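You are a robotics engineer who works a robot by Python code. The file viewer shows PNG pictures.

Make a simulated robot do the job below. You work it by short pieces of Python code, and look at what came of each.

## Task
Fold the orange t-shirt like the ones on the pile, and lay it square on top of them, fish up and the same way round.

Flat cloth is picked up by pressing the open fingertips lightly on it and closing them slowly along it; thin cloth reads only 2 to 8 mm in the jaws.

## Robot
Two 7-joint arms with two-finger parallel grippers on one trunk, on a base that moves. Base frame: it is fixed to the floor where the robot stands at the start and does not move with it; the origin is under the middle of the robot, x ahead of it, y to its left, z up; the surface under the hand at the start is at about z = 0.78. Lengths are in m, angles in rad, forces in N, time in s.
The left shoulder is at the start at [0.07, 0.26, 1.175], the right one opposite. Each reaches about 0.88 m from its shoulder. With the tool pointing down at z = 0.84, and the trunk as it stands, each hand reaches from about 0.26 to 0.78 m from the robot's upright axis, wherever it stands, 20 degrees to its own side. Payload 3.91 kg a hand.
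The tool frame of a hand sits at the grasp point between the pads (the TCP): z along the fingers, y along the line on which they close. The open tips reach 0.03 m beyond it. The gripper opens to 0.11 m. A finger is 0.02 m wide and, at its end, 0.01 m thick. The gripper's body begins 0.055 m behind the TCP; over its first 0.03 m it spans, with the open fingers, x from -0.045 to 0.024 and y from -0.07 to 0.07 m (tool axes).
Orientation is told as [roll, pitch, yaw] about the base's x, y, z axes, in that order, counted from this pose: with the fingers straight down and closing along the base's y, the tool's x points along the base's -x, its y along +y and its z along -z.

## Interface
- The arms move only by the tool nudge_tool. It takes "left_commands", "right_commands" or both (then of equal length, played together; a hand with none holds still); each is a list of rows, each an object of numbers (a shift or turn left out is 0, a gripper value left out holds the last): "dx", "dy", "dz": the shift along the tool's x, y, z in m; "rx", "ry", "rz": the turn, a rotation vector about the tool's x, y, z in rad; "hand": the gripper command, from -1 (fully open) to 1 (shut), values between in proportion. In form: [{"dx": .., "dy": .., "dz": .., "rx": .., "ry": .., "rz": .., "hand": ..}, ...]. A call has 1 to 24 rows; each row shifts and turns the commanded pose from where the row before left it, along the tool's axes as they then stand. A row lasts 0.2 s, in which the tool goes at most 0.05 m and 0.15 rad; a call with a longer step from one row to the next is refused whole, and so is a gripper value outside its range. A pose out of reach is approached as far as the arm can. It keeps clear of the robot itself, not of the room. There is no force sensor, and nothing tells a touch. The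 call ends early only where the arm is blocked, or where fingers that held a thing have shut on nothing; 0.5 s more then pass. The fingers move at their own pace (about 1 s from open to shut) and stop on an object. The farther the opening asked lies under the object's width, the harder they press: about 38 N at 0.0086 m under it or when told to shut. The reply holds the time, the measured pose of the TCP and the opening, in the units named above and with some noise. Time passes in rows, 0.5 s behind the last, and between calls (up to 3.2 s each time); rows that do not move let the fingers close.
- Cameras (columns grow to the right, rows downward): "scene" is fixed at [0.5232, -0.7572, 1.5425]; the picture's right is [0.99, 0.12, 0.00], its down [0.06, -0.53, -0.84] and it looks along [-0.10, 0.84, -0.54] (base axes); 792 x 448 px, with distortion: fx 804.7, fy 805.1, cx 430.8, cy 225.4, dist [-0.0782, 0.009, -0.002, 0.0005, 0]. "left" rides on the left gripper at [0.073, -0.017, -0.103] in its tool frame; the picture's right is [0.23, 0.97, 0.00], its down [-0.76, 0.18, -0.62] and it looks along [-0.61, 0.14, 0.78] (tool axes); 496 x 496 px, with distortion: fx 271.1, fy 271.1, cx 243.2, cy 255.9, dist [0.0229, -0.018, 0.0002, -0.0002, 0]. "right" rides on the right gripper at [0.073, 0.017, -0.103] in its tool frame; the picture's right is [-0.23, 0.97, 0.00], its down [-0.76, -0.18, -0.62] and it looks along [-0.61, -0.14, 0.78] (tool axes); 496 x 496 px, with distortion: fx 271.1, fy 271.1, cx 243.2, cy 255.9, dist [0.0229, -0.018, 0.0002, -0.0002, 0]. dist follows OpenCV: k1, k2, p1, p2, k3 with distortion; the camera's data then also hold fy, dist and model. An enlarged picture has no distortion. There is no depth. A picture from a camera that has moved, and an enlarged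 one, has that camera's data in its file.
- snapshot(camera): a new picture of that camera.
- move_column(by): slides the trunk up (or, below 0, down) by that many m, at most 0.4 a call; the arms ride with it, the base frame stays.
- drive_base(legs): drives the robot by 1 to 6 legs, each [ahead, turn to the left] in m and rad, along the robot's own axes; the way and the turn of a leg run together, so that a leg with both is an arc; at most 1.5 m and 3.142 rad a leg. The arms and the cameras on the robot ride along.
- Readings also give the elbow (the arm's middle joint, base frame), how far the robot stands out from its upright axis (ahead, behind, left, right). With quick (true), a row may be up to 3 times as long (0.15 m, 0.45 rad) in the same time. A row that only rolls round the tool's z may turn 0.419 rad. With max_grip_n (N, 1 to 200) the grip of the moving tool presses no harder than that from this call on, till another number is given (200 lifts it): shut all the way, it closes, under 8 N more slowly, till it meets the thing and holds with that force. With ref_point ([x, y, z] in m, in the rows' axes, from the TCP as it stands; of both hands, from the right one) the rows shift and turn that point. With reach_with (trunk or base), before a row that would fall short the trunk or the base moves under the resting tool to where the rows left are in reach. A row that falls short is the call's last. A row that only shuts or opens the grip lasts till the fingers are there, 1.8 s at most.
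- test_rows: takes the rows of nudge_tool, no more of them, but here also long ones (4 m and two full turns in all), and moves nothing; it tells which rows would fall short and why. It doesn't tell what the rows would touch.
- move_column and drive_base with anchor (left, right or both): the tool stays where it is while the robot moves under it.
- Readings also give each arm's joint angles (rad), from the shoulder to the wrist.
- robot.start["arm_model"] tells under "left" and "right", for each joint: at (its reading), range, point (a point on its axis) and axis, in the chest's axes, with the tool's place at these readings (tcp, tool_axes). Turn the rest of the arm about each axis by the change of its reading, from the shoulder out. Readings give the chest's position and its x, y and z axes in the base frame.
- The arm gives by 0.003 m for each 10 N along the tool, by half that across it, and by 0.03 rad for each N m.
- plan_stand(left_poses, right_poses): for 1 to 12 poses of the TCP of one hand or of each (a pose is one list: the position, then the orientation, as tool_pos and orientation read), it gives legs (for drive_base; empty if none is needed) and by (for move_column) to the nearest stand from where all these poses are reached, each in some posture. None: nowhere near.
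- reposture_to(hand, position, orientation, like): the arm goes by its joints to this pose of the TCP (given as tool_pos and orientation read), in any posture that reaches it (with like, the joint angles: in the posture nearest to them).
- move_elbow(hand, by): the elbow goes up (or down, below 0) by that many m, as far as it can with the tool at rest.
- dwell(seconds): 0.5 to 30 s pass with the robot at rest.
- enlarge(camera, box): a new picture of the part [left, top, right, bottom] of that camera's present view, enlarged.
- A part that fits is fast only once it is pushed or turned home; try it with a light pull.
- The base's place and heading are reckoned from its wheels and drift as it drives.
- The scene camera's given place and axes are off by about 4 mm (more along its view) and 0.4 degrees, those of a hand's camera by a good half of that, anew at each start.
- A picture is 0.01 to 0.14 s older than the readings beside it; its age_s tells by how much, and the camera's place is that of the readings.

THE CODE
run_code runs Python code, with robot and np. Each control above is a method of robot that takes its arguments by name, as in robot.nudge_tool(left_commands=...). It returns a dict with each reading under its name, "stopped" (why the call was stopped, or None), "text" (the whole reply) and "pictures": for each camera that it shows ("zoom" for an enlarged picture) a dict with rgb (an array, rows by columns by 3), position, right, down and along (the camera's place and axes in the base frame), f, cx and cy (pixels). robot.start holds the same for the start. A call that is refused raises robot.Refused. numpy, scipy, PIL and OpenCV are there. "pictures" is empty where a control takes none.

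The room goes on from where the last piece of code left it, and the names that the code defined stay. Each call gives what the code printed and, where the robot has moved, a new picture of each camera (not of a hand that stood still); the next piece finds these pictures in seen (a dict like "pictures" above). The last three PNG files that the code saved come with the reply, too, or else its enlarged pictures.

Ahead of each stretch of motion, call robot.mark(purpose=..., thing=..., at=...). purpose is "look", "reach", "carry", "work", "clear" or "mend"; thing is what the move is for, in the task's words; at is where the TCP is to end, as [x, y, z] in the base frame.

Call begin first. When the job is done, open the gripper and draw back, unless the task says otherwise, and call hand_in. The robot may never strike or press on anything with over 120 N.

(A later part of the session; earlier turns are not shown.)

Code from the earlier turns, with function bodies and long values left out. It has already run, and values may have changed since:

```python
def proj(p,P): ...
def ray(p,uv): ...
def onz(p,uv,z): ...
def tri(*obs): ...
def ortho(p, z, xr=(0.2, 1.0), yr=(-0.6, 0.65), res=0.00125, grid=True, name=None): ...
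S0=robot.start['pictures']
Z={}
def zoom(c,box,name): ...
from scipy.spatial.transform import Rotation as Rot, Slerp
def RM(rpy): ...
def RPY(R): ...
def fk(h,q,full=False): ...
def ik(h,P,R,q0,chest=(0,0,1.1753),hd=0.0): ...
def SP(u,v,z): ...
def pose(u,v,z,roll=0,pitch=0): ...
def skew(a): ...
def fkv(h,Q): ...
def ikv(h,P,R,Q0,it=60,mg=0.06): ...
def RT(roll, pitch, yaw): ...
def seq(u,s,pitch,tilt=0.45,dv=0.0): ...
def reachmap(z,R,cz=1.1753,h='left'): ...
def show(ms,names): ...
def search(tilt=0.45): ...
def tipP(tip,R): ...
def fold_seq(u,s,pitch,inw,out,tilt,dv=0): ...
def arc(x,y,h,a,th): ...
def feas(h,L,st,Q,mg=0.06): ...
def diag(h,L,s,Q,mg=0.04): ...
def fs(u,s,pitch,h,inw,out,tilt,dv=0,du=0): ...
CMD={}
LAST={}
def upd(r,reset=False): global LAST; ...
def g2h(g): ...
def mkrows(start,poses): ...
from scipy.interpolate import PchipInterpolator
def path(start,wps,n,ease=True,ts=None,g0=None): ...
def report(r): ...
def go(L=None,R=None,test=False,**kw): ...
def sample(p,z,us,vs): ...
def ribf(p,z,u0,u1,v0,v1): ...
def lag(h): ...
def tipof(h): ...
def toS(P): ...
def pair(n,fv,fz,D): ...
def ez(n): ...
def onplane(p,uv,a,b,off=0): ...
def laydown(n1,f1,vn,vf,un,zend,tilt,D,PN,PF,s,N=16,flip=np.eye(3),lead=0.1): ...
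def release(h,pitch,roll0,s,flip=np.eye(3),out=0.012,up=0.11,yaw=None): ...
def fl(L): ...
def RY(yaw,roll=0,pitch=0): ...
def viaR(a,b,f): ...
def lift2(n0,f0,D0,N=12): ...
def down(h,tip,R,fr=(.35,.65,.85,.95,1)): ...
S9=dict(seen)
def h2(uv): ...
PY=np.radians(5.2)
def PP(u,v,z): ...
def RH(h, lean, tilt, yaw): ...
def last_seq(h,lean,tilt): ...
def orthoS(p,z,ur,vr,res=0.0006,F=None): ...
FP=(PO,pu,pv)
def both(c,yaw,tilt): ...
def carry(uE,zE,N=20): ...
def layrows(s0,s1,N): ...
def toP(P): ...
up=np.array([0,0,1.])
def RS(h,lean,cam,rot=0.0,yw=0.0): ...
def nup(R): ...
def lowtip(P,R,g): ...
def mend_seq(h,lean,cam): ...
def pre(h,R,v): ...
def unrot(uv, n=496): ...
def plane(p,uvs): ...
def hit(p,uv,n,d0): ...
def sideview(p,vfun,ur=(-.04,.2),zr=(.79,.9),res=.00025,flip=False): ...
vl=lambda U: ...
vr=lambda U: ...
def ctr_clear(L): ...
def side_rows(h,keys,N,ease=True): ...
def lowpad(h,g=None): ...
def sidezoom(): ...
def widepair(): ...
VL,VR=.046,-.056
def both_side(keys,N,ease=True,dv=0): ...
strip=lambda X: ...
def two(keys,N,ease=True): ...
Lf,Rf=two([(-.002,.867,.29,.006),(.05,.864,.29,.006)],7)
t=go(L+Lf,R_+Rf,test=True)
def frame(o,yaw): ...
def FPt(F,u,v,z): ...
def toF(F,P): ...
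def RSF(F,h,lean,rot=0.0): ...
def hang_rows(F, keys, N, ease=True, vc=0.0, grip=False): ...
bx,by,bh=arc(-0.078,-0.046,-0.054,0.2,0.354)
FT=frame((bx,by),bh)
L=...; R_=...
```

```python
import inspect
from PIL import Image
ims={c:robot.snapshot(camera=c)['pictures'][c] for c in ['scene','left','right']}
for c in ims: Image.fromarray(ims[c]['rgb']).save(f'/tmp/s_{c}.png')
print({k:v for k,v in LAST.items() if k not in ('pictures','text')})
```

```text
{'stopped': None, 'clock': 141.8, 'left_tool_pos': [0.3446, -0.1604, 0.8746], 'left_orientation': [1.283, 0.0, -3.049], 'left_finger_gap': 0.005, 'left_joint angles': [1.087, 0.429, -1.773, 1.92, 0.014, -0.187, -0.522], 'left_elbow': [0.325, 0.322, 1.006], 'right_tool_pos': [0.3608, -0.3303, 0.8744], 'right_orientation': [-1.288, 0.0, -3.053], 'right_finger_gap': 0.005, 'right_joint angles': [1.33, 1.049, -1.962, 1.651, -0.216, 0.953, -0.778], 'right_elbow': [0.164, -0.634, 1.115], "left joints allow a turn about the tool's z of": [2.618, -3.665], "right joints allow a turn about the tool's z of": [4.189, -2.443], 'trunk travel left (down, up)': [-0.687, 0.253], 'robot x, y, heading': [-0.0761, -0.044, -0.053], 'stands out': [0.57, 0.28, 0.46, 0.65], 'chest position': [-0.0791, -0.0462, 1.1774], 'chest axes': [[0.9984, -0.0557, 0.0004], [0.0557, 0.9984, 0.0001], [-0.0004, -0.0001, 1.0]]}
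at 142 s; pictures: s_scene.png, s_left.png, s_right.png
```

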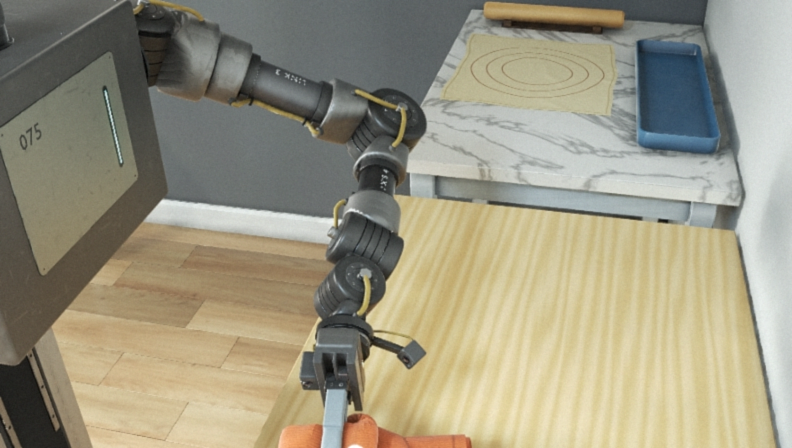

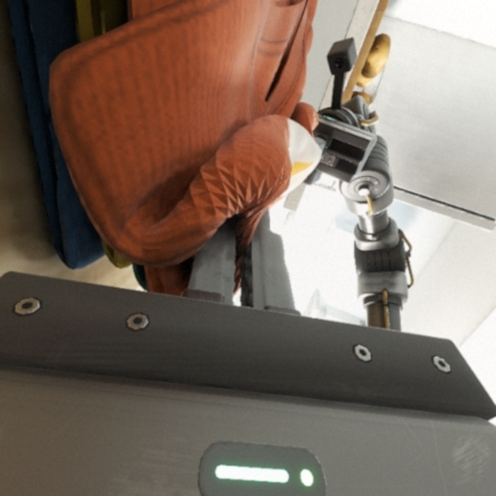

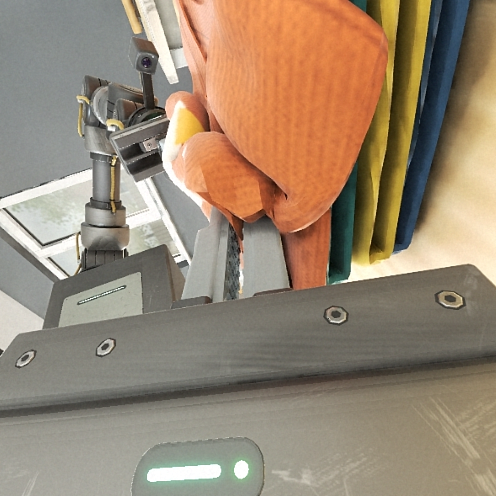

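```python
print(FT,FP,PY)
widepair()
```

```text
(array([ 0.11945422, -0.02158991]), array([0.95533649, 0.29552021]), array([-0.29552021,  0.95533649]), 0.3) (array([ 0.303, -0.246]), array([0.9958844 , 0.09063258]), array([-0.09063258,  0.9958844 ])) 0.09075712110370514
at 142 s; pictures: side.png
```

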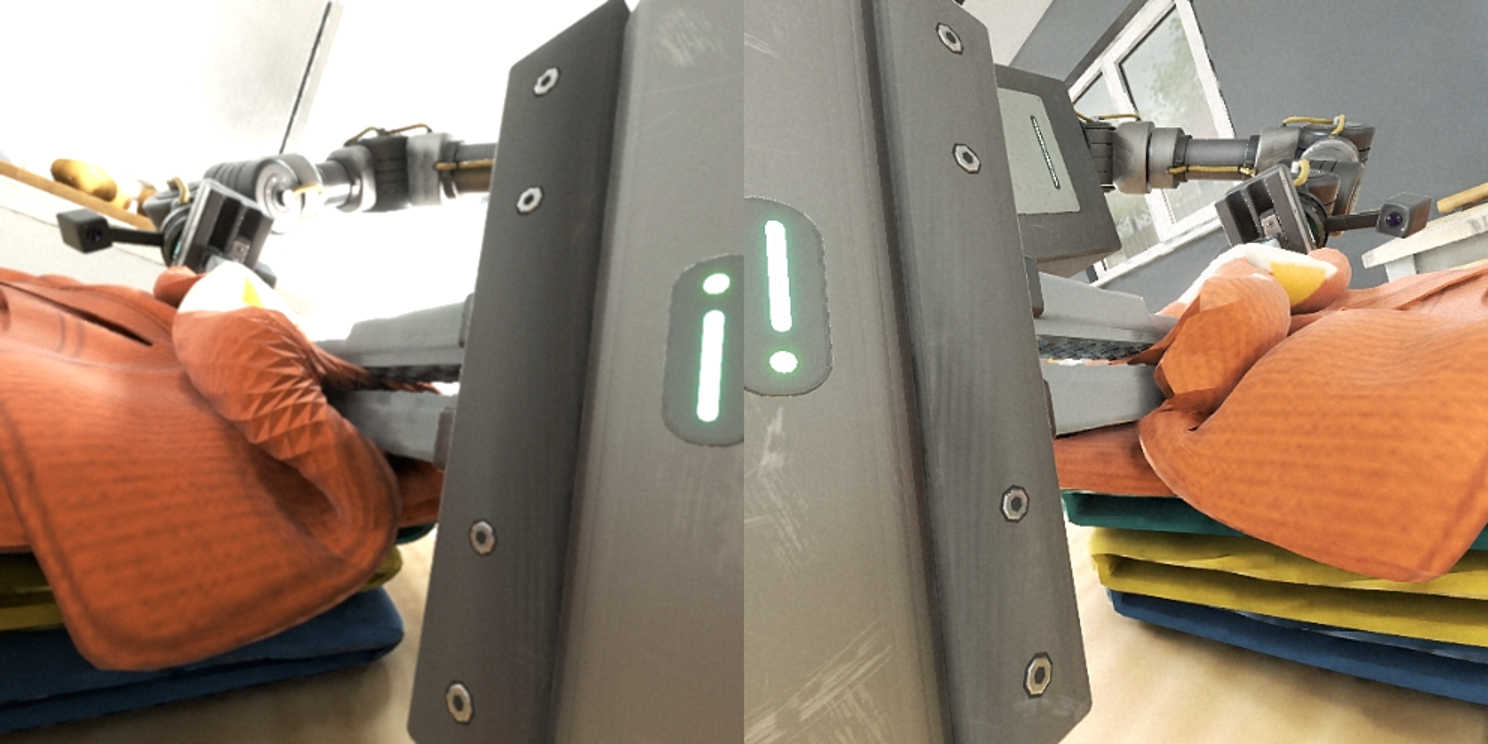

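```python
import os,glob
print(os.getcwd(),sorted(glob.glob('*.png'))[:80])
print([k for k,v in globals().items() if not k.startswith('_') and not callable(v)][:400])
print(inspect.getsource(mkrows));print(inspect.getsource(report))
print(robot.start['text'][:2500])
p=ims['scene']
for uv in [(50,335),(95,447),(25,360),(60,447)]:
    d=ray(p,[uv])[0]
    for y in (-0.10,-0.046,0.0):
        t=(y-p['position'][1])/d[1];print(uv,y,np.round(p['position']+t*d,3))
```

```text
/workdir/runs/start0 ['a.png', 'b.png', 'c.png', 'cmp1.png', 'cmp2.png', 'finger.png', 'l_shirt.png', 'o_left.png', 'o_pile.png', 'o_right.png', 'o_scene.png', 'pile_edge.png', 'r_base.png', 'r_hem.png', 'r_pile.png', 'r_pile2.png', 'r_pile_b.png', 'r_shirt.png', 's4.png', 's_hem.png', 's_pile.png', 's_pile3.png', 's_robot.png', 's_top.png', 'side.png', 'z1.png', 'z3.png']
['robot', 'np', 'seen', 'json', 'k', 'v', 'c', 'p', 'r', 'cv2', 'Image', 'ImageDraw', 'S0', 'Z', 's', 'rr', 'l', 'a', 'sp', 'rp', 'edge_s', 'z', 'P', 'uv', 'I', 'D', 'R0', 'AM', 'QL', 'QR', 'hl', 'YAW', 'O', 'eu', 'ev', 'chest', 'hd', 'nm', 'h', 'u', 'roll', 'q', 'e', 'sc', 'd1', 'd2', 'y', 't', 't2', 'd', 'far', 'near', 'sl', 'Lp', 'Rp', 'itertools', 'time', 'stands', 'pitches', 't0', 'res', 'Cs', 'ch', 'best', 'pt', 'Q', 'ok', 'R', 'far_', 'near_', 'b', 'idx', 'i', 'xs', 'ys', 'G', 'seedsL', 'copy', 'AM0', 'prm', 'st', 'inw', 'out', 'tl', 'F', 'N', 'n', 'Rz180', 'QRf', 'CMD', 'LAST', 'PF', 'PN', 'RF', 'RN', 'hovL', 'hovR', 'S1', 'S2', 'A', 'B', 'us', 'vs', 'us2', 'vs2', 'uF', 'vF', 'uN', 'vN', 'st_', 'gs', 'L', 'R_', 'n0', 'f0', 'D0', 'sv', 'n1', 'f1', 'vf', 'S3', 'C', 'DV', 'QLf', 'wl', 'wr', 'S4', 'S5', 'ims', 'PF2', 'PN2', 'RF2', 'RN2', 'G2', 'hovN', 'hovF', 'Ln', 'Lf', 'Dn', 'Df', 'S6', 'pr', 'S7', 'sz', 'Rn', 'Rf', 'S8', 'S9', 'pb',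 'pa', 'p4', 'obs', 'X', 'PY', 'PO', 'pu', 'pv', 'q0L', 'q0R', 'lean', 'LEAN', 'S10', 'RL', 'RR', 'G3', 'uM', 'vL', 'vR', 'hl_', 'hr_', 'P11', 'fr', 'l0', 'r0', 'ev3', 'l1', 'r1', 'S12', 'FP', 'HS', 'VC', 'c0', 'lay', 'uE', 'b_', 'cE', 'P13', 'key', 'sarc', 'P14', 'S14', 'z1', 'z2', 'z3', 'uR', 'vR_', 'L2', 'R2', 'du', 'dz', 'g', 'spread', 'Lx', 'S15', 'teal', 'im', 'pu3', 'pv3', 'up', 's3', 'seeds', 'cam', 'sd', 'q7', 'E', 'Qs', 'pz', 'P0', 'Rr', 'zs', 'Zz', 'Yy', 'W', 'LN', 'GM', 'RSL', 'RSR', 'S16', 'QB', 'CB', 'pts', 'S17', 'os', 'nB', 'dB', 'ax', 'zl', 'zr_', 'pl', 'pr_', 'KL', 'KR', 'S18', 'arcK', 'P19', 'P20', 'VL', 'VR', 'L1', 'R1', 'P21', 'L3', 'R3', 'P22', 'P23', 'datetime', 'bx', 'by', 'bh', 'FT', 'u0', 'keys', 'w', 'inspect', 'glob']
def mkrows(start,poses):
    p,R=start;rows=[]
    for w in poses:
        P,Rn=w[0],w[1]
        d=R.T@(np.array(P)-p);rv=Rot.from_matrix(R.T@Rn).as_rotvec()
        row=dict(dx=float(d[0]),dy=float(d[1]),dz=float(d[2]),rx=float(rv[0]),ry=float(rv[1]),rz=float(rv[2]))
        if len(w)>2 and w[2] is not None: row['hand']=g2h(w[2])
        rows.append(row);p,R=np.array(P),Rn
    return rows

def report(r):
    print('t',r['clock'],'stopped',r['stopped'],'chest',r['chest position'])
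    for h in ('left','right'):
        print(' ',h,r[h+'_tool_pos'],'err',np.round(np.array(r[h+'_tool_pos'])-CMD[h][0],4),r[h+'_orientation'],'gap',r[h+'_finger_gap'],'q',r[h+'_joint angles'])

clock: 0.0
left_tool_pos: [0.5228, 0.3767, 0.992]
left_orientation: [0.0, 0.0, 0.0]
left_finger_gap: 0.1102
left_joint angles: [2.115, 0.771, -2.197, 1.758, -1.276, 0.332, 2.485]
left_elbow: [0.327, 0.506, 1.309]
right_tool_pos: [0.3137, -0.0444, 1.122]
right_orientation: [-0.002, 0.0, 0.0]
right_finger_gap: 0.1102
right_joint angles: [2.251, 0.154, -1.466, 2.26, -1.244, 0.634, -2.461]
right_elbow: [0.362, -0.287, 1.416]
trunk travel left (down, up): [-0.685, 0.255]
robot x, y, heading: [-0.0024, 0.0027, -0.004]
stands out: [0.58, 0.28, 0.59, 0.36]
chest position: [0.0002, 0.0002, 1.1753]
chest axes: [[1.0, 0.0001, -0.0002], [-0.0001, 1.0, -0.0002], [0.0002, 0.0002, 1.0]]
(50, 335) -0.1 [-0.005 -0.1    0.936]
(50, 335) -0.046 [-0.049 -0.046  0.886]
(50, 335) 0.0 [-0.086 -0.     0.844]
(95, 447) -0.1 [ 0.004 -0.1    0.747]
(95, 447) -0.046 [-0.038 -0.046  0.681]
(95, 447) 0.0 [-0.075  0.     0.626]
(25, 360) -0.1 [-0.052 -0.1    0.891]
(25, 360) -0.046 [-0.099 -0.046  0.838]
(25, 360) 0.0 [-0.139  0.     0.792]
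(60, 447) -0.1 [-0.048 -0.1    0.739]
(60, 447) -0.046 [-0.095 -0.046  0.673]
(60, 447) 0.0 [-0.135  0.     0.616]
at 142 s; pictures: none, as the robot has not moved
```

View /workdir/runs/start0/r_base.png

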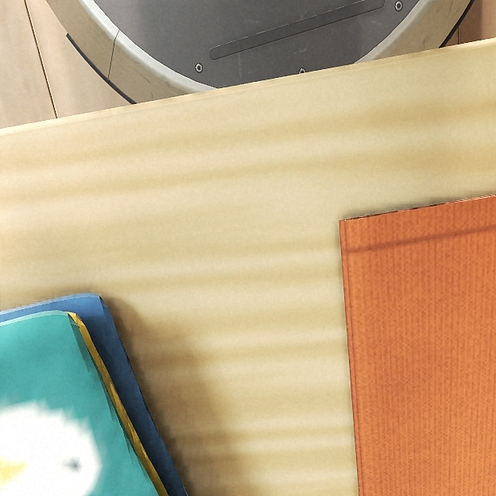

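```python
for k in ['S0','S1','S2','S3','S4','S5','S6','S7','S8','S9','S10','S12','S14','S15','S16','S17','S18']:
    s_=globals()[k]
    try: print(k,{c:np.round(s_[c]['position'],2).tolist() for c in s_})
    except Exception as e: print(k,type(s_))
print(list(Z.keys()))
Image.fromarray(np.hstack([S0['left']['rgb'],S0['right']['rgb']])).save('a.png')
Image.fromarray(S0['scene']['rgb']).save('b.png')
Image.fromarray(S9['scene']['rgb']).save('c.png')
```

```text
S0 {'scene': [0.52, -0.76, 1.54], 'right': [0.24, -0.03, 1.22], 'left': [0.45, 0.36, 1.1]}
S1 {'scene': [0.52, -0.76, 1.54], 'right': [0.3, -0.01, 1.22], 'left': [0.48, 0.39, 1.1]}
S2 {'scene': [0.52, -0.76, 1.54], 'right': [0.3, 0.1, 0.97], 'left': [0.63, 0.04, 0.92]}
S3 {'scene': [0.52, -0.76, 1.54], 'right': [0.29, 0.07, 1.06], 'left': [0.64, 0.01, 1.0]}
S4 {'scene': [0.52, -0.76, 1.54], 'left': [0.54, 0.25, 1.08], 'right': [0.58, -0.16, 1.09]}
S5 {'scene': [0.52, -0.76, 1.54], 'right': [0.59, 0.19, 1.09], 'left': [0.31, 0.49, 1.08]}
S6 {'scene': [0.52, -0.76, 1.54], 'right': [0.78, 0.17, 0.96], 'left': [0.41, 0.24, 0.94]}
S7 {'scene': [0.52, -0.76, 1.54], 'right': [0.76, 0.01, 1.13], 'left': [0.39, 0.14, 1.05]}
S8 {'scene': [0.52, -0.76, 1.54], 'right': [0.79, 0.25, 0.94], 'left': [0.41, 0.32, 0.9]}
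S9 {'scene': [0.52, -0.76, 1.54], 'right': [0.78, 0.19, 1.06], 'left': [0.41, 0.26, 1.04]}
S10 {'scene': [0.52, -0.76, 1.54], 'right': [0.55, -0.41, 1.06], 'left': [0.33, -0.1, 1.04]}
S12 {'scene': [0.52, -0.76, 1.54], 'right': [0.52, -0.07, 1.17], 'left': [0.56, 0.33, 1.17]}
S14 {'scene': [0.52, -0.76, 1.54], 'right': [0.28, -0.45, 0.93], 'left': [0.24, -0.05, 0.93]}
S15 {'scene': [0.52, -0.76, 1.54], 'right': [0.41, -0.46, 1.16], 'left': [0.37, -0.01, 1.16]}
S16 {'scene': [0.52, -0.76, 1.54], 'right': [0.47, -0.52, 0.91], 'left': [0.41, 0.05, 0.9]}
S17 {'scene': [0.52, -0.76, 1.54], 'right': [0.47, -0.52, 0.95], 'left': [0.41, 0.05, 0.9]}
S18 {'scene': [0.52, -0.76, 1.54], 'right': [0.41, -0.41, 0.89], 'left': [0.37, -0.07, 0.89]}
['s_top', 'r_shirt', 'l_shirt', 's_hem', 'r_pile', 's_pile', 'r_pile2', 's_pile3', 's_robot', 'r_base', 'r_pile_b', 'r_hem', 'r_n', 'l_n', 'z1', 'z2', 'z3', 'strip', 'bl_l', 'bl_r', 'ctr', 'board']
at 142 s; pictures: a.png, b.png, c.png
```

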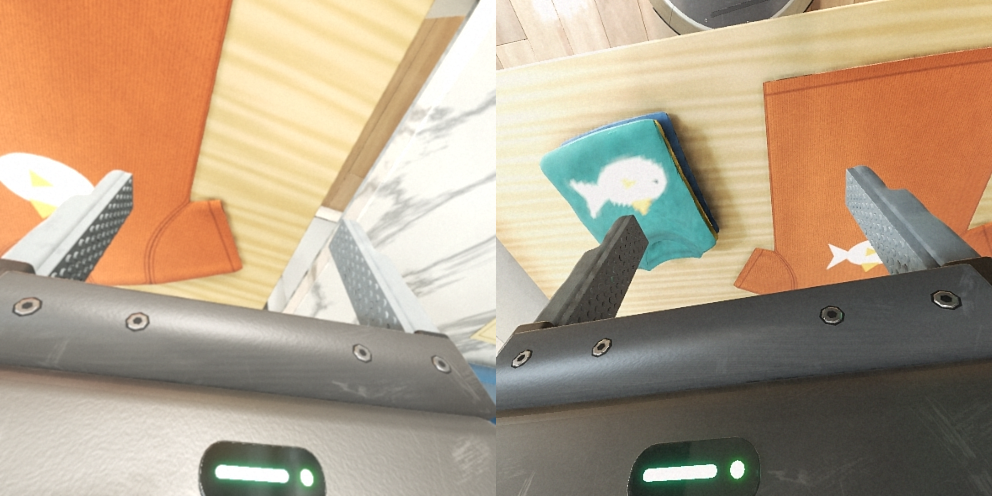

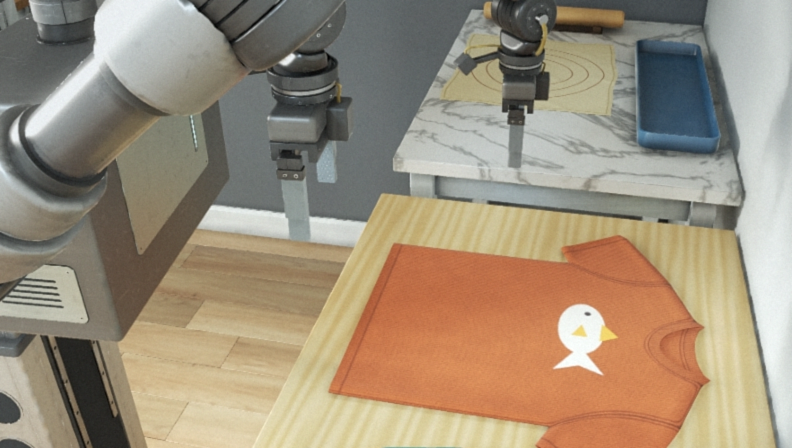

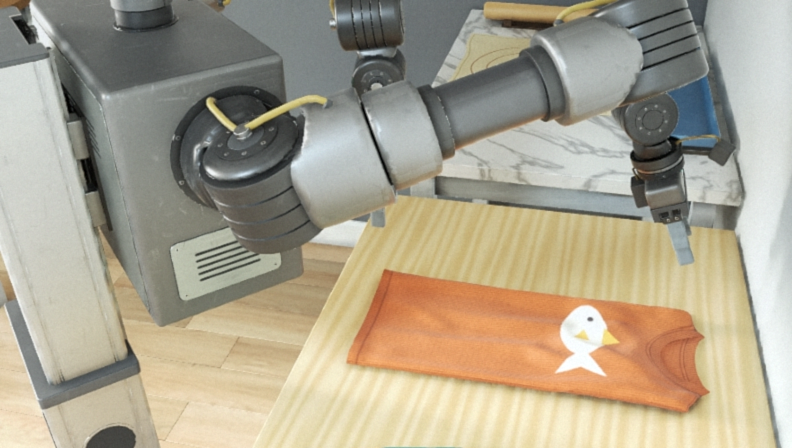

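```python
p=S0['scene']
print(onz(p,[(733,231),(752,330),(773,445),(383,195),(253,447)],0.782).round(3))
W1,W2=onz(p,[(733,231),(773,445)],0.782)
def wall_clear(rows,h):
    m=9
    n=np.array([W1[1]-W2[1],-(W1[0]-W2[0]),0]);n/=np.linalg.norm(n)
    sg=-1 if h=='left' else 1
    for w in rows:
        P,R=w[0],w[1]
        for loc,rad in (([0.073,sg*0.017,-0.103],0.028),([0.024,0.07,-0.07],0.005),([0.024,-0.07,-0.07],0.005),([-0.045,0.07,-0.07],0.005),([-0.045,-0.07,-0.07],0.005),([0,0,-0.2],0.055),([0,0,-0.27],0.06),([0,0,.03],.02)):
            m=min(m,(W1-(P+R@np.array(loc)))@n-rad)
    return round(m,3)
for leg,vc,u0 in (([0.17,0.154],0.11,0.66),([0.17,0.154],0.11,0.68),([0.19,0.154],0.11,0.65),([0.19,0.204],0.09,0.66),([0.19,0.254],0.06,0.66),([0.2,0.354],0.02,0.70),([0.2,0.354],0.02,0.66)):
    bx,by,bh=arc(-0.078,-0.046,-0.054,*leg);F=frame((bx,by),bh)
    keys=[(u0,1.12,0,.6,.057,.004),(u0,1.075,0,.6,.057,.004),(u0-.1,1.05,0,.6,.057,.004),(u0-.2,.93,.25,.5,.057,.004),(u0-.29,.82,.7,0,.057,.004)]
    L,R_=hang_rows(F,keys,10,vc=vc)
    st=np.array([[bx,by,bh,1.177]])
    okL=feas('left',L,st,np.array(LAST['left_joint angles']))[0];okR=feas('right',R_,st,np.array(LAST['right_joint angles']))[0]
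    print(leg,vc,u0,np.round([bx,by,bh],3),okL,okR,'wall',wall_clear(L,'left'),wall_clear(R_,'right'),'hem',FPt(F,u0-.02,vc,0).round(3)[:2],'collar',FPt(F,u0-.51,vc,0).round(3)[:2],'Lsh',FPt(F,u0-.475,vc+.135,0).round(3)[:2],'Rsh',FPt(F,u0-.475,vc-.135,0).round(3)[:2])
```

```text
[[ 0.915  0.477  0.782]
 [ 0.889  0.201  0.782]
 [ 0.868 -0.027  0.782]
 [ 0.282  0.529  0.782]
 [ 0.224 -0.102  0.782]]
[0.17, 0.154] 0.11 0.66 [ 0.092 -0.042  0.1  ] [ True] [ True] wall 0.086 0.013 hem [0.718 0.131] collar [0.23  0.082] Lsh [0.251 0.22 ] Rsh [ 0.278 -0.049]
[0.17, 0.154] 0.11 0.68 [ 0.092 -0.042  0.1  ] [ True] [ True] wall 0.066 -0.006 hem [0.738 0.133] collar [0.25  0.084] Lsh [0.271 0.222] Rsh [ 0.298 -0.047]
[0.19, 0.154] 0.11 0.65 [ 0.112 -0.042  0.1  ] [ True] [ True] wall 0.076 0.003 hem [0.728 0.131] collar [0.24  0.082] Lsh [0.261 0.22 ] Rsh [ 0.288 -0.049]
[0.19, 0.204] 0.09 0.66 [ 0.111 -0.037  0.15 ] [ True] [ True] wall 0.084 -0.011 hem [0.731 0.148] collar [0.246 0.075] Lsh [0.261 0.213] Rsh [ 0.301 -0.054]
[0.19, 0.254] 0.06 0.66 [ 0.111 -0.032  0.2  ] [ True] [ True] wall 0.1 -0.023 hem [0.726 0.154] collar [0.246 0.056] Lsh [0.254 0.196] Rsh [ 0.307 -0.069]
[0.2, 0.354] 0.02 0.7 [ 0.119 -0.022  0.3  ] [ True] [ True] wall 0.088 -0.088 hem [0.763 0.198] collar [0.295 0.054] Lsh [0.289 0.193] Rsh [ 0.368 -0.065]
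[0.2, 0.354] 0.02 0.66 [ 0.119 -0.022  0.3  ] [ True] [ True] wall 0.125 -0.051 hem [0.725 0.187] collar [0.257 0.042] Lsh [0.25  0.181] Rsh [ 0.33  -0.077]
at 142 s; pictures: none, as the robot has not moved
```

```python
FW=frame((0.0,0.115),-0.03)
def lay_keys(u0): return [(u0,1.14,0,.7,.057,.004),(u0,1.085,0,.7,.057,.004),(u0-.09,1.045,0,.6,.057,.004),(u0-.19,.935,.25,.45,.057,.004),(u0-.28,.825,.7,0,.057,.004)]
for leg in ([0.17,0.154],[0.18,0.204],[0.18,0.254],[0.19,0.304]):
  for u0 in (0.75,0.76):
    bx,by,bh=arc(-0.078,-0.046,-0.054,*leg)
    L,R_=hang_rows(FW,lay_keys(u0),10,vc=0)
    st=np.array([[bx,by,bh,1.177]])
    okL,QsL=feas('left',L,st,np.array(LAST['left_joint angles']));okR,QsR=feas('right',R_,st,np.array(LAST['right_joint angles']))
    print(leg,u0,np.round([bx,by,bh],3),okL,okR,'wall',wall_clear(L,'left'),wall_clear(R_,'right'),np.round(QsL[0][0],2),np.round(QsR[0][0],2))
# the lift
K=[(0.05,0.864,0.29,0),(0.035,0.93,0.2,0),(0.08,1.02,0.08,0),(0.15,1.11,0,0),(0.18,1.16,0,0)]
L,R_=two(K,14)
print(np.round(L[0][0]-CMD['left'][0],4),np.round(R_[0][0]-CMD['right'][0],4),VL,VR,ctr_clear(R_))
go(L,R_,test=True);
```

```text
[0.17, 0.154] 0.75 [ 0.092 -0.042  0.1  ] [ True] [ True] wall 0.047 0.024 [ 1.46  0.55 -1.58  0.94 -0.02  1.31 -0.83] [ 1.48  0.52 -1.66  1.4   0.12  0.57 -0.76]
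[0.17, 0.154] 0.76 [ 0.092 -0.042  0.1  ] [ True] [ True] wall 0.038 0.014 [ 1.47  0.51 -1.58  0.86 -0.03  1.35 -0.84] [ 1.48  0.51 -1.66  1.35  0.12  0.6  -0.76]
[0.18, 0.204] 0.75 [ 0.101 -0.037  0.15 ] [ True] [ True] wall 0.047 0.024 [ 1.47  0.48 -1.58  0.92 -0.04  1.31 -0.85] [ 1.48  0.63 -1.67  1.51  0.12  0.51 -0.77]
[0.18, 0.204] 0.76 [ 0.101 -0.037  0.15 ] [ True] [ True] wall 0.038 0.014 [ 1.47  0.44 -1.58  0.84 -0.04  1.35 -0.85] [ 1.48  0.62 -1.67  1.47  0.12  0.54 -0.77]
[0.18, 0.254] 0.75 [ 0.101 -0.033  0.2  ] [ True] [ True] wall 0.047 0.024 [ 1.47  0.37 -1.58  0.82 -0.05  1.36 -0.86] [ 1.48  0.72 -1.67  1.57  0.12  0.49 -0.78]
[0.18, 0.254] 0.76 [ 0.101 -0.033  0.2  ] [ True] [ True] wall 0.038 0.014 [ 1.47  0.33 -1.59  0.72 -0.06  1.41 -0.86] [ 1.48  0.71 -1.67  1.53  0.12  0.52 -0.77]
[0.19, 0.304] 0.75 [ 0.11  -0.027  0.25 ] [ True] [ True] wall 0.047 0.024 [ 1.47  0.3  -1.59  0.79 -0.06  1.36 -0.86] [ 1.47  0.83 -1.67  1.67  0.12  0.45 -0.79]
[0.19, 0.304] 0.76 [ 0.11  -0.027  0.25 ] [ True] [ True] wall 0.038 0.014 [ 1.48  0.25 -1.59  0.68 -0.07  1.41 -0.87] [ 1.48  0.81 -1.67  1.63  0.12  0.47 -0.78]
[-0.0049 -0.0063  0.012 ] [-0.0059  0.0053  0.012 ] 0.046 -0.056 0.105
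every row is in reach
at 142 s; pictures: scene
```

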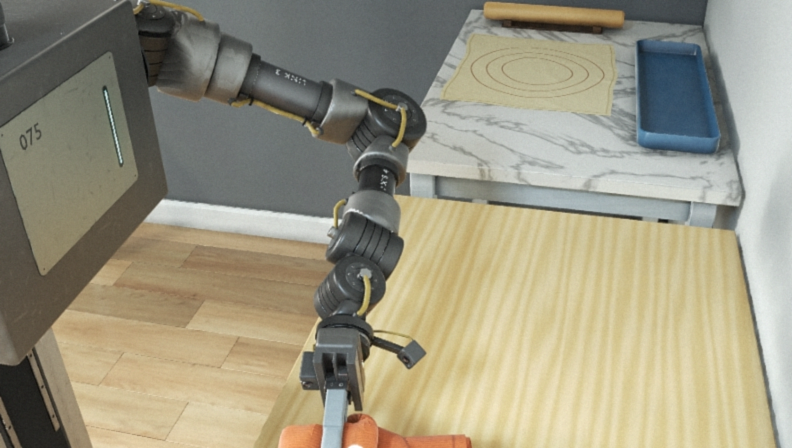

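```python
K=[(0.05,0.864,0.29,.006),(0.035,0.93,0.2,.006),(0.075,1.02,0.08,.006),(0.14,1.11,0,.006),(0.17,1.17,0,.006)]
L,R_=two(K,14)
print(np.round(L[0][0]-CMD['left'][0],4),np.round(R_[0][0]-CMD['right'][0],4),ctr_clear(R_))
robot.mark(purpose='mend',thing='orange t-shirt',at=[float(x) for x in (L[-1][0]+R_[-1][0])/2])
r=go(L,R_)
P24=widepair()
```

```text
[-0.0053 -0.0003  0.012 ] [-0.0053 -0.0007  0.012 ] 0.101
t 145.4 stopped None chest [-0.0784, -0.0463, 1.1762]
  left [0.4637, -0.1475, 1.1723] err [-0.0012  0.0014  0.0003] [1.571, 0.002, -3.051] gap 0.005 q [1.496, 0.489, -1.461, 1.831, -0.093, 0.084, -0.047]
  right [0.482, -0.3241, 1.1717] err [ 0.0014 -0.0019 -0.0003] [-1.574, 0.004, -3.051] gap 0.005 q [1.525, 0.951, -1.484, 1.435, -0.129, 1.232, -0.093]
at 145 s; pictures: scene, right, left, side.png
```

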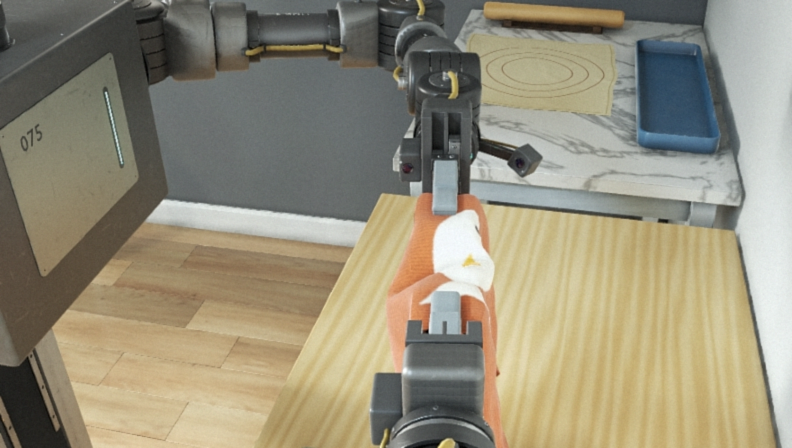

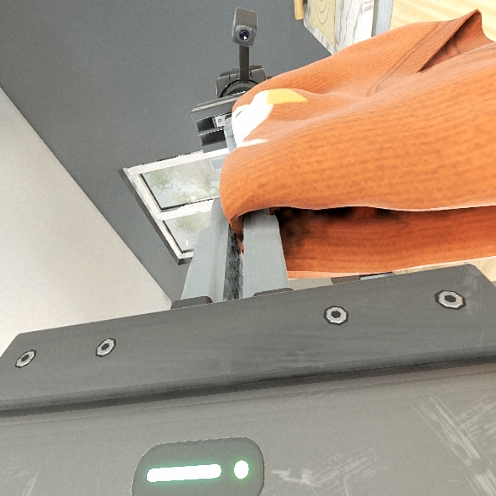

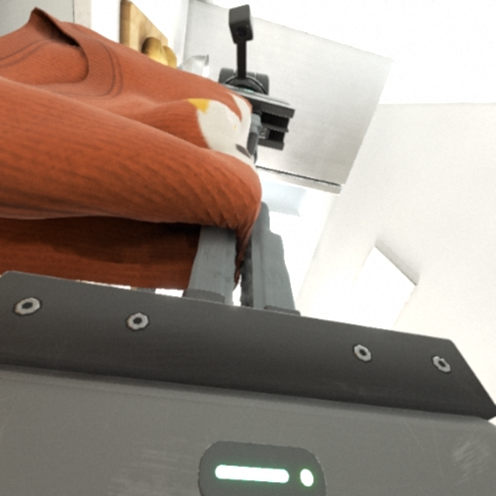

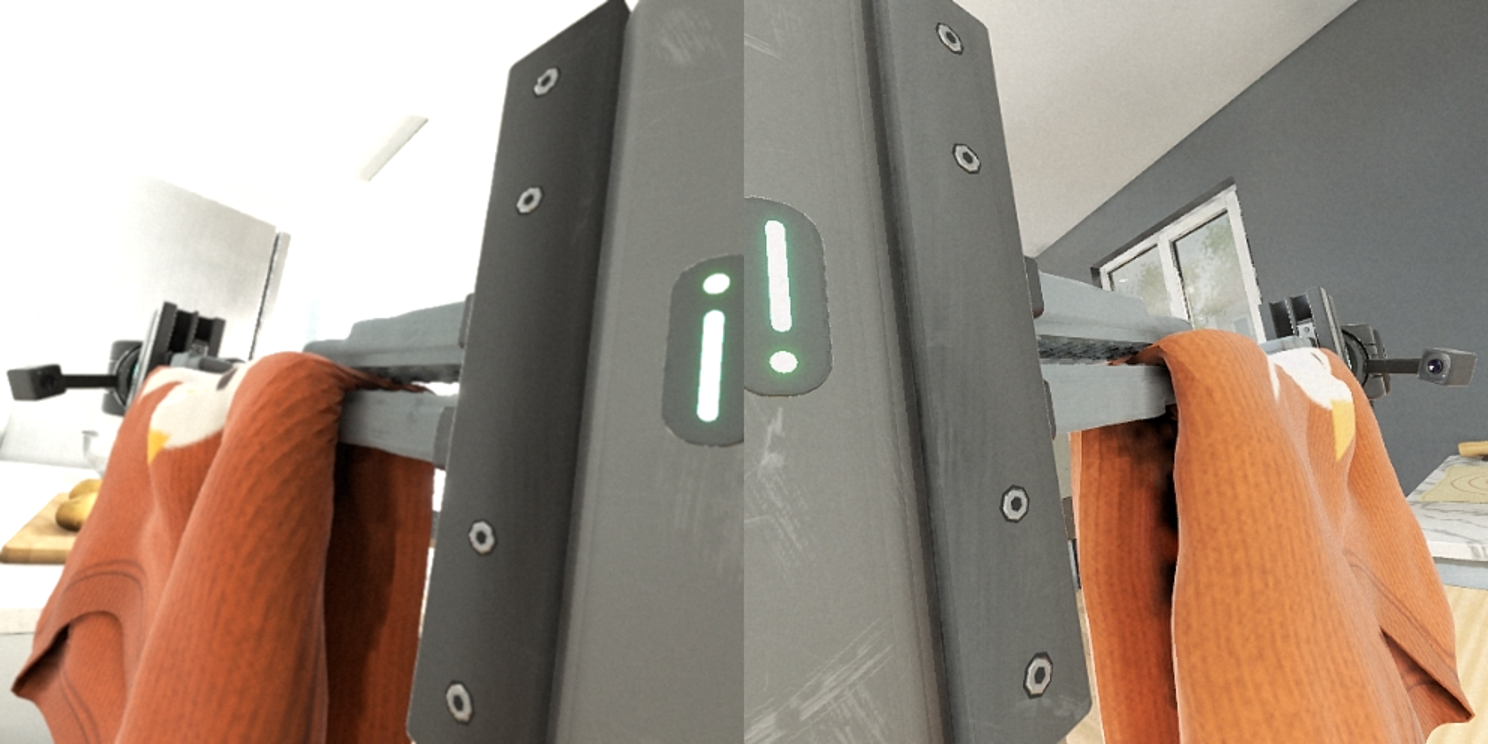

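```python
def clamp_pose(F,u,v,z,lean,rot,hs=.057,g=.004):
    out=[]
    for h,sg in (('left',1),('right',-1)):
        R=RSF(F,h,lean,rot);out.append((lowtip(FPt(F,u,v+sg*hs,z),R,g),R))
    return out
c0=PP(0.17,(VL+VR)/2,1.17)
bx,by,bh=-0.0784,-0.0463,-0.055
FB=frame((bx,by),bh);c1=FPt(FB,0.60,0.04,1.16)
L=[];R_=[]
for t in ez(10):
    c=c0+t*(c1-c0);yw=PY+t*(bh-0.18-PY)
    a,b=clamp_pose(frame(c[:2],yw),0,0,c[2],0,0.5*t);L.append(a);R_.append(b)
print(np.round(L[0][0]-CMD['left'][0],4),np.round(R_[0][0]-CMD['right'][0],4),ctr_clear(R_))
t_=go(L,R_,test=True)
if 'every row' in t_['text']:
    robot.mark(purpose='mend',thing='orange t-shirt',at=[0.69,0.09,1.16])
    r=go(L,R_)
    if not r['stopped']:
        r=robot.drive_base(legs=[[0.18,0.204]]);upd(r,True);report(r);print(r['robot x, y, heading'],r['chest axes'])
        print('wall',wall_clear([CMD['left']],'left'),wall_clear([CMD['right']],'right'))
```

```text
[ 0.0044  0.0113 -0.0006] [ 0.0012  0.011  -0.0006] 0.241
every row is in reach
t 150.5 stopped None chest [-0.0784, -0.0464, 1.1772]
  left [0.5414, 0.0473, 1.1612] err [-0.0008  0.0018 -0.0006] [1.576, 0.504, 2.909] gap 0.005 q [1.538, 0.689, -1.557, 1.335, -0.023, 1.103, -0.548]
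  right [0.5035, -0.1254, 1.1623] err [ 0.0018 -0.0017  0.0005] [-1.578, 0.499, 2.899] gap 0.005 q [1.553, 0.728, -1.6, 1.791, 0.037, 0.325, -0.522]
t 152.7 stopped None chest [0.1046, -0.0378, 1.1773]
  left [0.6913, 0.1813, 1.1615] err [0. 0. 0.] [1.576, 0.504, 3.117] gap 0.005 q [1.536, 0.689, -1.557, 1.339, -0.024, 1.101, -0.548]
  right [0.6903, 0.0048, 1.1625] err [0. 0. 0.] [-1.578, 0.499, 3.107] gap 0.005 q [1.552, 0.728, -1.6, 1.789, 0.037, 0.326, -0.522]
[0.1072, -0.0364, 0.151] [[0.9885, 0.1513, 0.0004], [-0.1513, 0.9885, 0.0003], [-0.0004, -0.0003, 1.0]]
wall 0.102 0.074
at 153 s; pictures: scene, right, left
```

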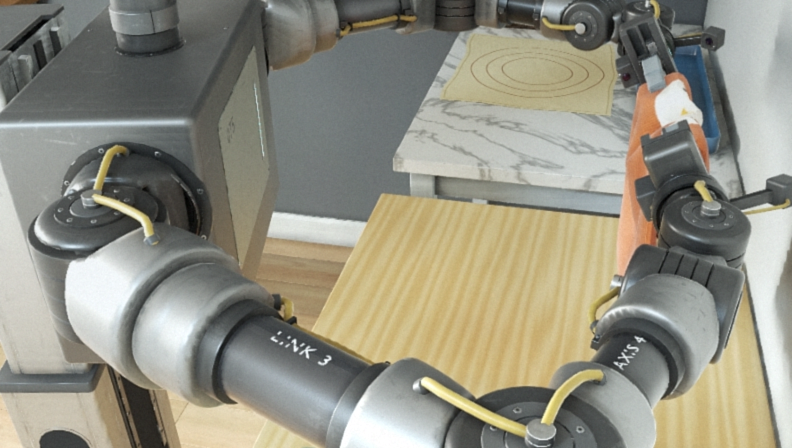

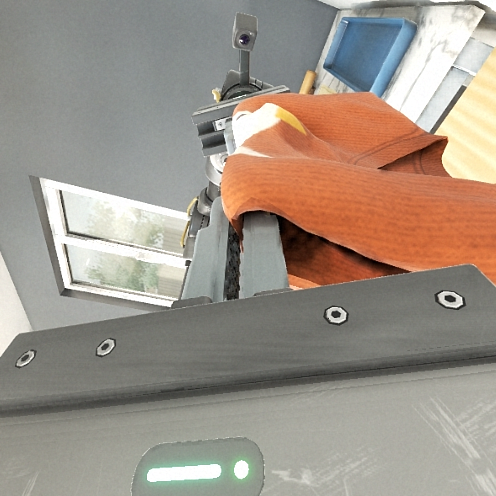

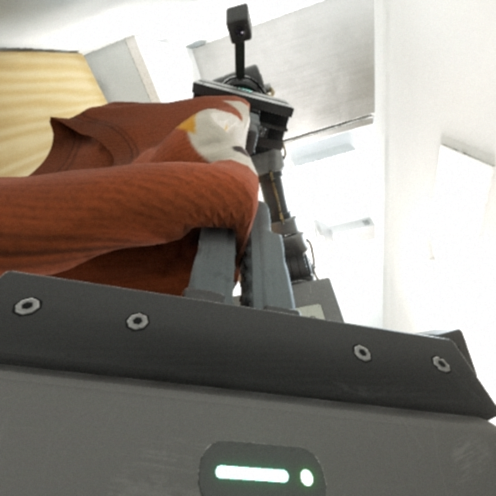

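```python
p=robot.snapshot(camera='scene')['pictures']['scene']
P,R=CMD['right'];cam=P+R@np.array([0.073,0.017,-0.103]);print(cam,proj(p,cam))
for uv in [(791,185),(770,190),(745,250),(742,300)]:
    d=ray(p,[uv])[0]
    for y in (-0.1,-0.12,-0.2,-0.27):
        t=(y-p['position'][1])/d[1];print(uv,np.round(p['position']+t*d,3),end=' ')
    print()
zoom('scene',[560,60,792,400],'z1');
print(LAST['right_elbow'],LAST['left_elbow'])
```

```text
[ 0.75928723 -0.10052385  1.18185583] [773.46371841 191.97067938]
(791, 185) [ 0.773 -0.1    1.19 ] (791, 185) [ 0.766 -0.12   1.201] (791, 185) [ 0.735 -0.2    1.243] (791, 185) [ 0.709 -0.27   1.281] 
(770, 190) [ 0.756 -0.1    1.183] (770, 190) [ 0.749 -0.12   1.194] (770, 190) [ 0.721 -0.2    1.238] (770, 190) [ 0.696 -0.27   1.276] 
(745, 250) [ 0.747 -0.1    1.117] (745, 250) [ 0.74 -0.12  1.13] (745, 250) [ 0.713 -0.2    1.182] (745, 250) [ 0.689 -0.27   1.227] 
(742, 300) [ 0.757 -0.1    1.058] (742, 300) [ 0.749 -0.12   1.073] (742, 300) [ 0.721 -0.2    1.132] (742, 300) [ 0.696 -0.27   1.183] 
[0.548, -0.464, 1.171] [0.41, 0.492, 1.167]
at 155 s; pictures: z1.png
```

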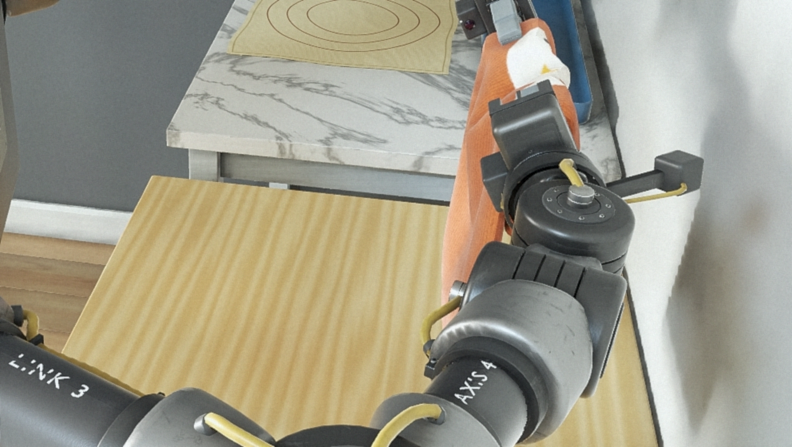

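```python
pr_=robot.snapshot(camera='right')['pictures']['right']
zoom('right',[320,0,496,176],'z1')
Image.fromarray(S0['left']['rgb']).resize((992,992),Image.BICUBIC).save('z2.png')
Image.fromarray(S0['scene']['rgb'][0:260,360:792]).resize((1296,780),Image.BICUBIC).save('z3.png')
```

```text
at 155 s; pictures: z1.png, z2.png, z3.png
```

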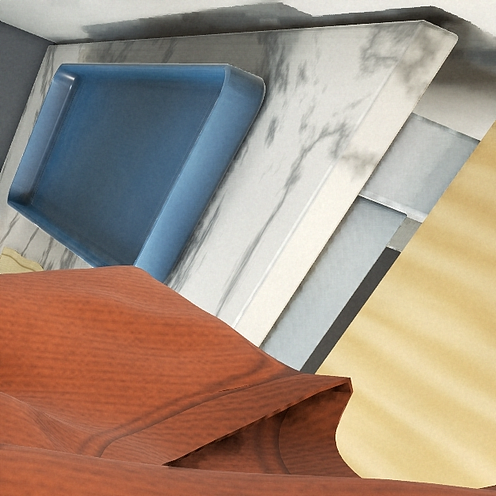

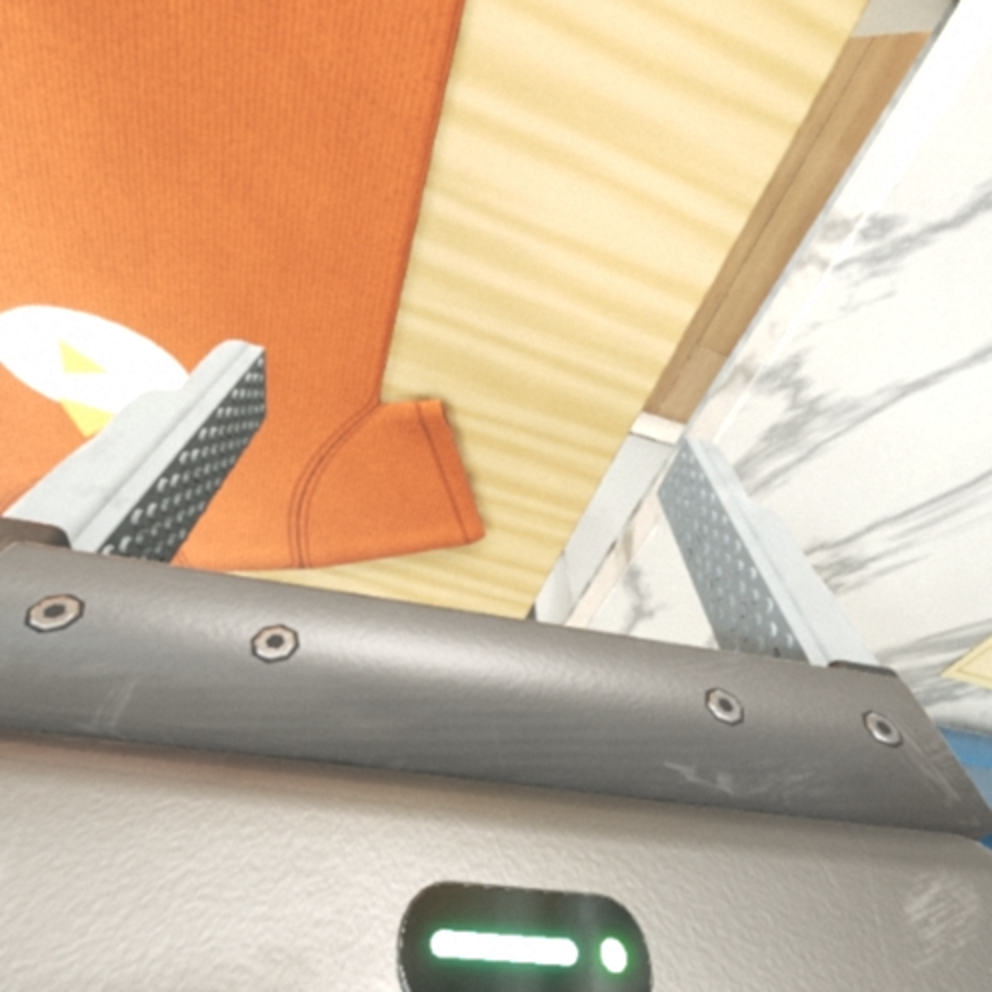

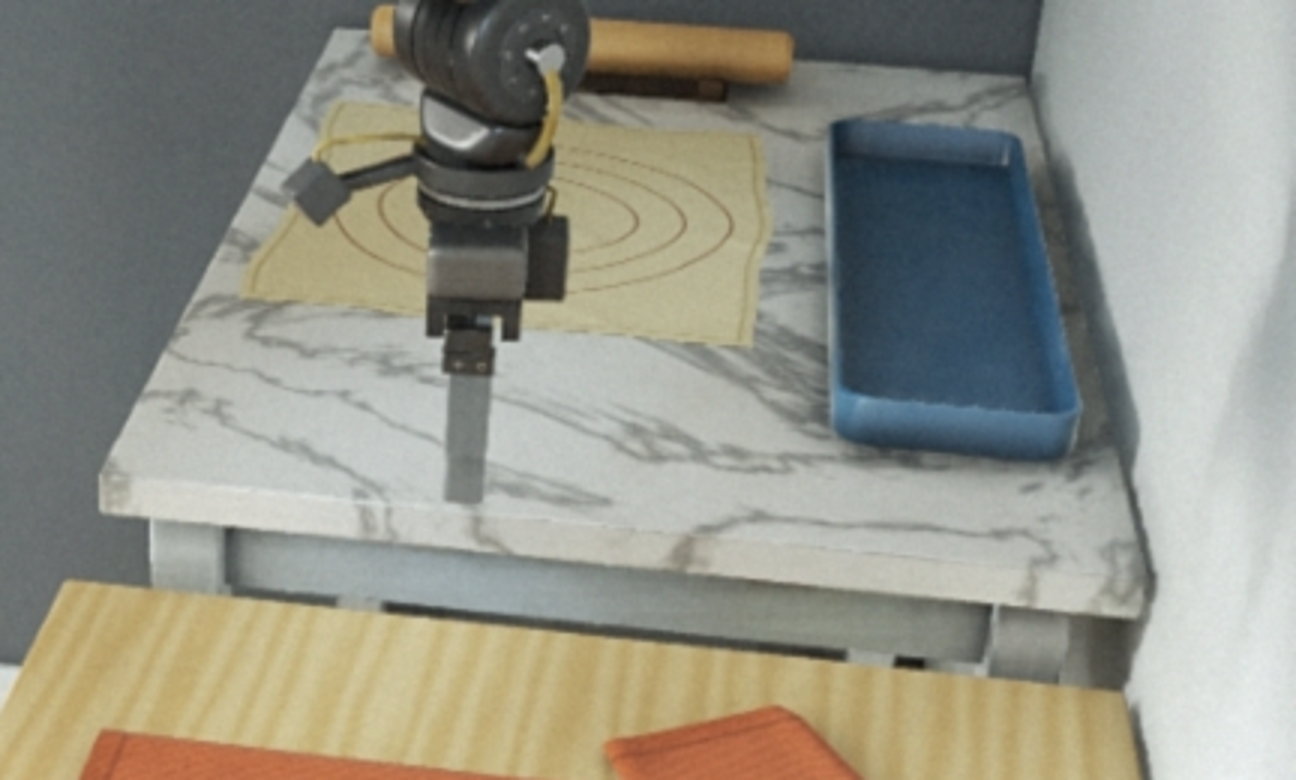

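```python
s0=S0['scene'];f3=lambda u,v:(360+u/3-.33,v/3-.33)
X,e=tri((s0,f3(1147,570)),(Z['z1'],(425,20)));print('top corner',X,e)
X2,e=tri((s0,f3(1140,617)),(Z['z1'],(458,37)));print('low corner',X2,e)
print(onz(s0,[f3(100,473),f3(1147,570),f3(850,440),f3(245,295)],X[2]))
# lower edge line seen from the first left picture
for z in (0.83,0.85,0.87,0.89):
    print(z,onz(S0['left'],[(955/2,5/2),(560/2,622/2)],z).round(3)[:,:2].tolist(),onz(s0,[f3(100,513),f3(1140,617)],z).round(3)[:,:2].tolist())
```

```text
top corner [0.88826286 0.38078427 0.9107481 ] [4.965857606497819, 22.652139694425088]
low corner [0.89521355 0.40202726 0.8737965 ] [2.6361248050311996, 12.430679674098238]
[[0.31847452 0.43773151 0.9107481 ]
 [0.88741553 0.39459554 0.9107481 ]
 [0.74474755 0.53030346 0.9107481 ]
 [0.37327363 0.69584442 0.9107481 ]]
0.83 [[0.39, 0.52], [0.746, 0.486]] [[0.301, 0.538], [0.918, 0.485]]
0.85 [[0.395, 0.508], [0.724, 0.476]] [[0.307, 0.502], [0.907, 0.45]]
0.87 [[0.399, 0.496], [0.702, 0.467]] [[0.313, 0.465], [0.896, 0.415]]
0.89 [[0.404, 0.484], [0.679, 0.457]] [[0.319, 0.429], [0.885, 0.38]]
at 155 s; pictures: none, as the robot has not moved
```

```python
def arm_pts(h,rows):
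    Q=np.array(LAST[h+'_joint angles']);ch=np.array(LAST['chest position']);ax=np.array(LAST['chest axes']);out=[];em=0
    for w in rows:
        Q,e=ikv(h,(ax@(w[0]-ch))[None],(ax@w[1])[None],Q,it=25,mg=.01);Q=Q[0];em=max(em,e[0])
        pts=ch+fk(h,Q,True)[2]@ax
        chain=np.r_[pts[3:],[w[0]-0.12*w[1][:,2]]]
        out.append(np.concatenate([np.linspace(a,b,6) for a,b in zip(chain[:-1],chain[1:])]))
    return np.array(out),em
def box_pts(rows):
    loc=np.array([[x,y,z] for x in(-.045,.024) for y in(-.07,.07) for z in(-.055,-.085)]+[[x,y,-.115] for x in(-.055,.024) for y in(-.06,.06)])
    return np.array([w[0]+loc@w[1].T for w in rows])
def d_marble(P):
    P=P.reshape(-1,3);return np.sqrt(np.maximum(0,.30-P[:,0])**2+np.maximum(0,0.51-0.09*(P[:,0]-.39)-P[:,1])**2+np.maximum(0,P[:,2]-.885)**2).min()
def d_pile(P):
    q=np.array([toP(p) for p in P.reshape(-1,3)]);du=np.maximum(0,np.maximum(-.02-q[:,0],q[:,0]-.24))
    a=np.sqrt(du**2+np.maximum(0,np.abs(q[:,1])-.10)**2+np.maximum(0,q[:,2]-.838)**2);b=np.sqrt(du**2+np.maximum(0,np.abs(q[:,1])-.12)**2+np.maximum(0,q[:,2]-.815)**2)
    return min(a.min(),b.min())
def check(L,R_):
    s=''
    for h,rows in (('left',L),('right',R_)):
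        if not rows: continue
        A,em=arm_pts(h,rows);B=box_pts(rows)
        s+='%s: ik %.4f marble arm %.3f box %.3f | pile arm %.3f box %.3f | table arm %.3f box %.3f | wall %.3f\n'%(h,em,d_marble(A)-.05,d_marble(B),d_pile(A)-.05,d_pile(B),A[...,2].min()-.832,B[...,2].min()-.782,wall_clear(rows,h))
    print(s,end='')
print(np.round(np.linalg.norm(fk('left',np.array(LAST['left_joint angles']),True)[2]-fk('left',np.array(LAST['left_joint angles']))[0],axis=1),3))
for y0 in (0.115,0.13):
  for ln in (0.3,0.36,0.42):
    FW=frame((0.0,y0),-0.03);uE=0.44
    rel=[(uE,.822,.48,0,.057,.004),(uE+.004,.812,ln,0,.06,.06),(uE+.004,.811,ln,0,.085,.07),(uE+.004,.813,ln+.08,0,.112,.07),(uE+.004,.85,ln+.35,0,.125,.06),(uE+.02,.93,1.0,0,.125,.05)]
    L,R_=hang_rows(FW,rel,16,vc=0,grip=True);print(y0,ln);check(L,R_)
```

```text
[0.546 0.559 0.5   0.419 0.236 0.19  0.135]
0.115 0.3
left: ik 0.0000 marble arm 0.052 box 0.141 | pile arm 0.359 box 0.331 | table arm 0.052 box 0.015 | wall 0.329
right: ik 0.0000 marble arm 0.544 box 0.505 | pile arm 0.003 box 0.000 | table arm 0.052 box 0.015 | wall 0.306
0.115 0.36
left: ik 0.0000 marble arm 0.064 box 0.144 | pile arm 0.358 box 0.329 | table arm 0.059 box 0.019 | wall 0.329
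right: ik 0.0000 marble arm 0.543 box 0.504 | pile arm 0.012 box 0.001 | table arm 0.059 box 0.019 | wall 0.306
0.115 0.42
left: ik 0.0000 marble arm 0.076 box 0.147 | pile arm 0.356 box 0.328 | table arm 0.062 box 0.020 | wall 0.329
right: ik 0.0000 marble arm 0.539 box 0.501 | pile arm 0.020 box 0.003 | table arm 0.062 box 0.020 | wall 0.306
0.13 0.3
left: ik 0.0000 marble arm 0.042 box 0.126 | pile arm 0.374 box 0.345 | table arm 0.052 box 0.015 | wall 0.331
right: ik 0.0000 marble arm 0.529 box 0.490 | pile arm 0.007 box 0.004 | table arm 0.052 box 0.015 | wall 0.307
0.13 0.36
left: ik 0.0000 marble arm 0.055 box 0.129 | pile arm 0.373 box 0.344 | table arm 0.059 box 0.019 | wall 0.331
right: ik 0.0000 marble arm 0.528 box 0.489 | pile arm 0.017 box 0.013 | table arm 0.059 box 0.019 | wall 0.307
0.13 0.42
left: ik 0.0000 marble arm 0.067 box 0.132 | pile arm 0.370 box 0.342 | table arm 0.062 box 0.020 | wall 0.331
right: ik 0.0000 marble arm 0.524 box 0.487 | pile arm 0.026 box 0.017 | table arm 0.062 box 0.020 | wall 0.307
at 155 s; pictures: none, as the robot has not moved
```

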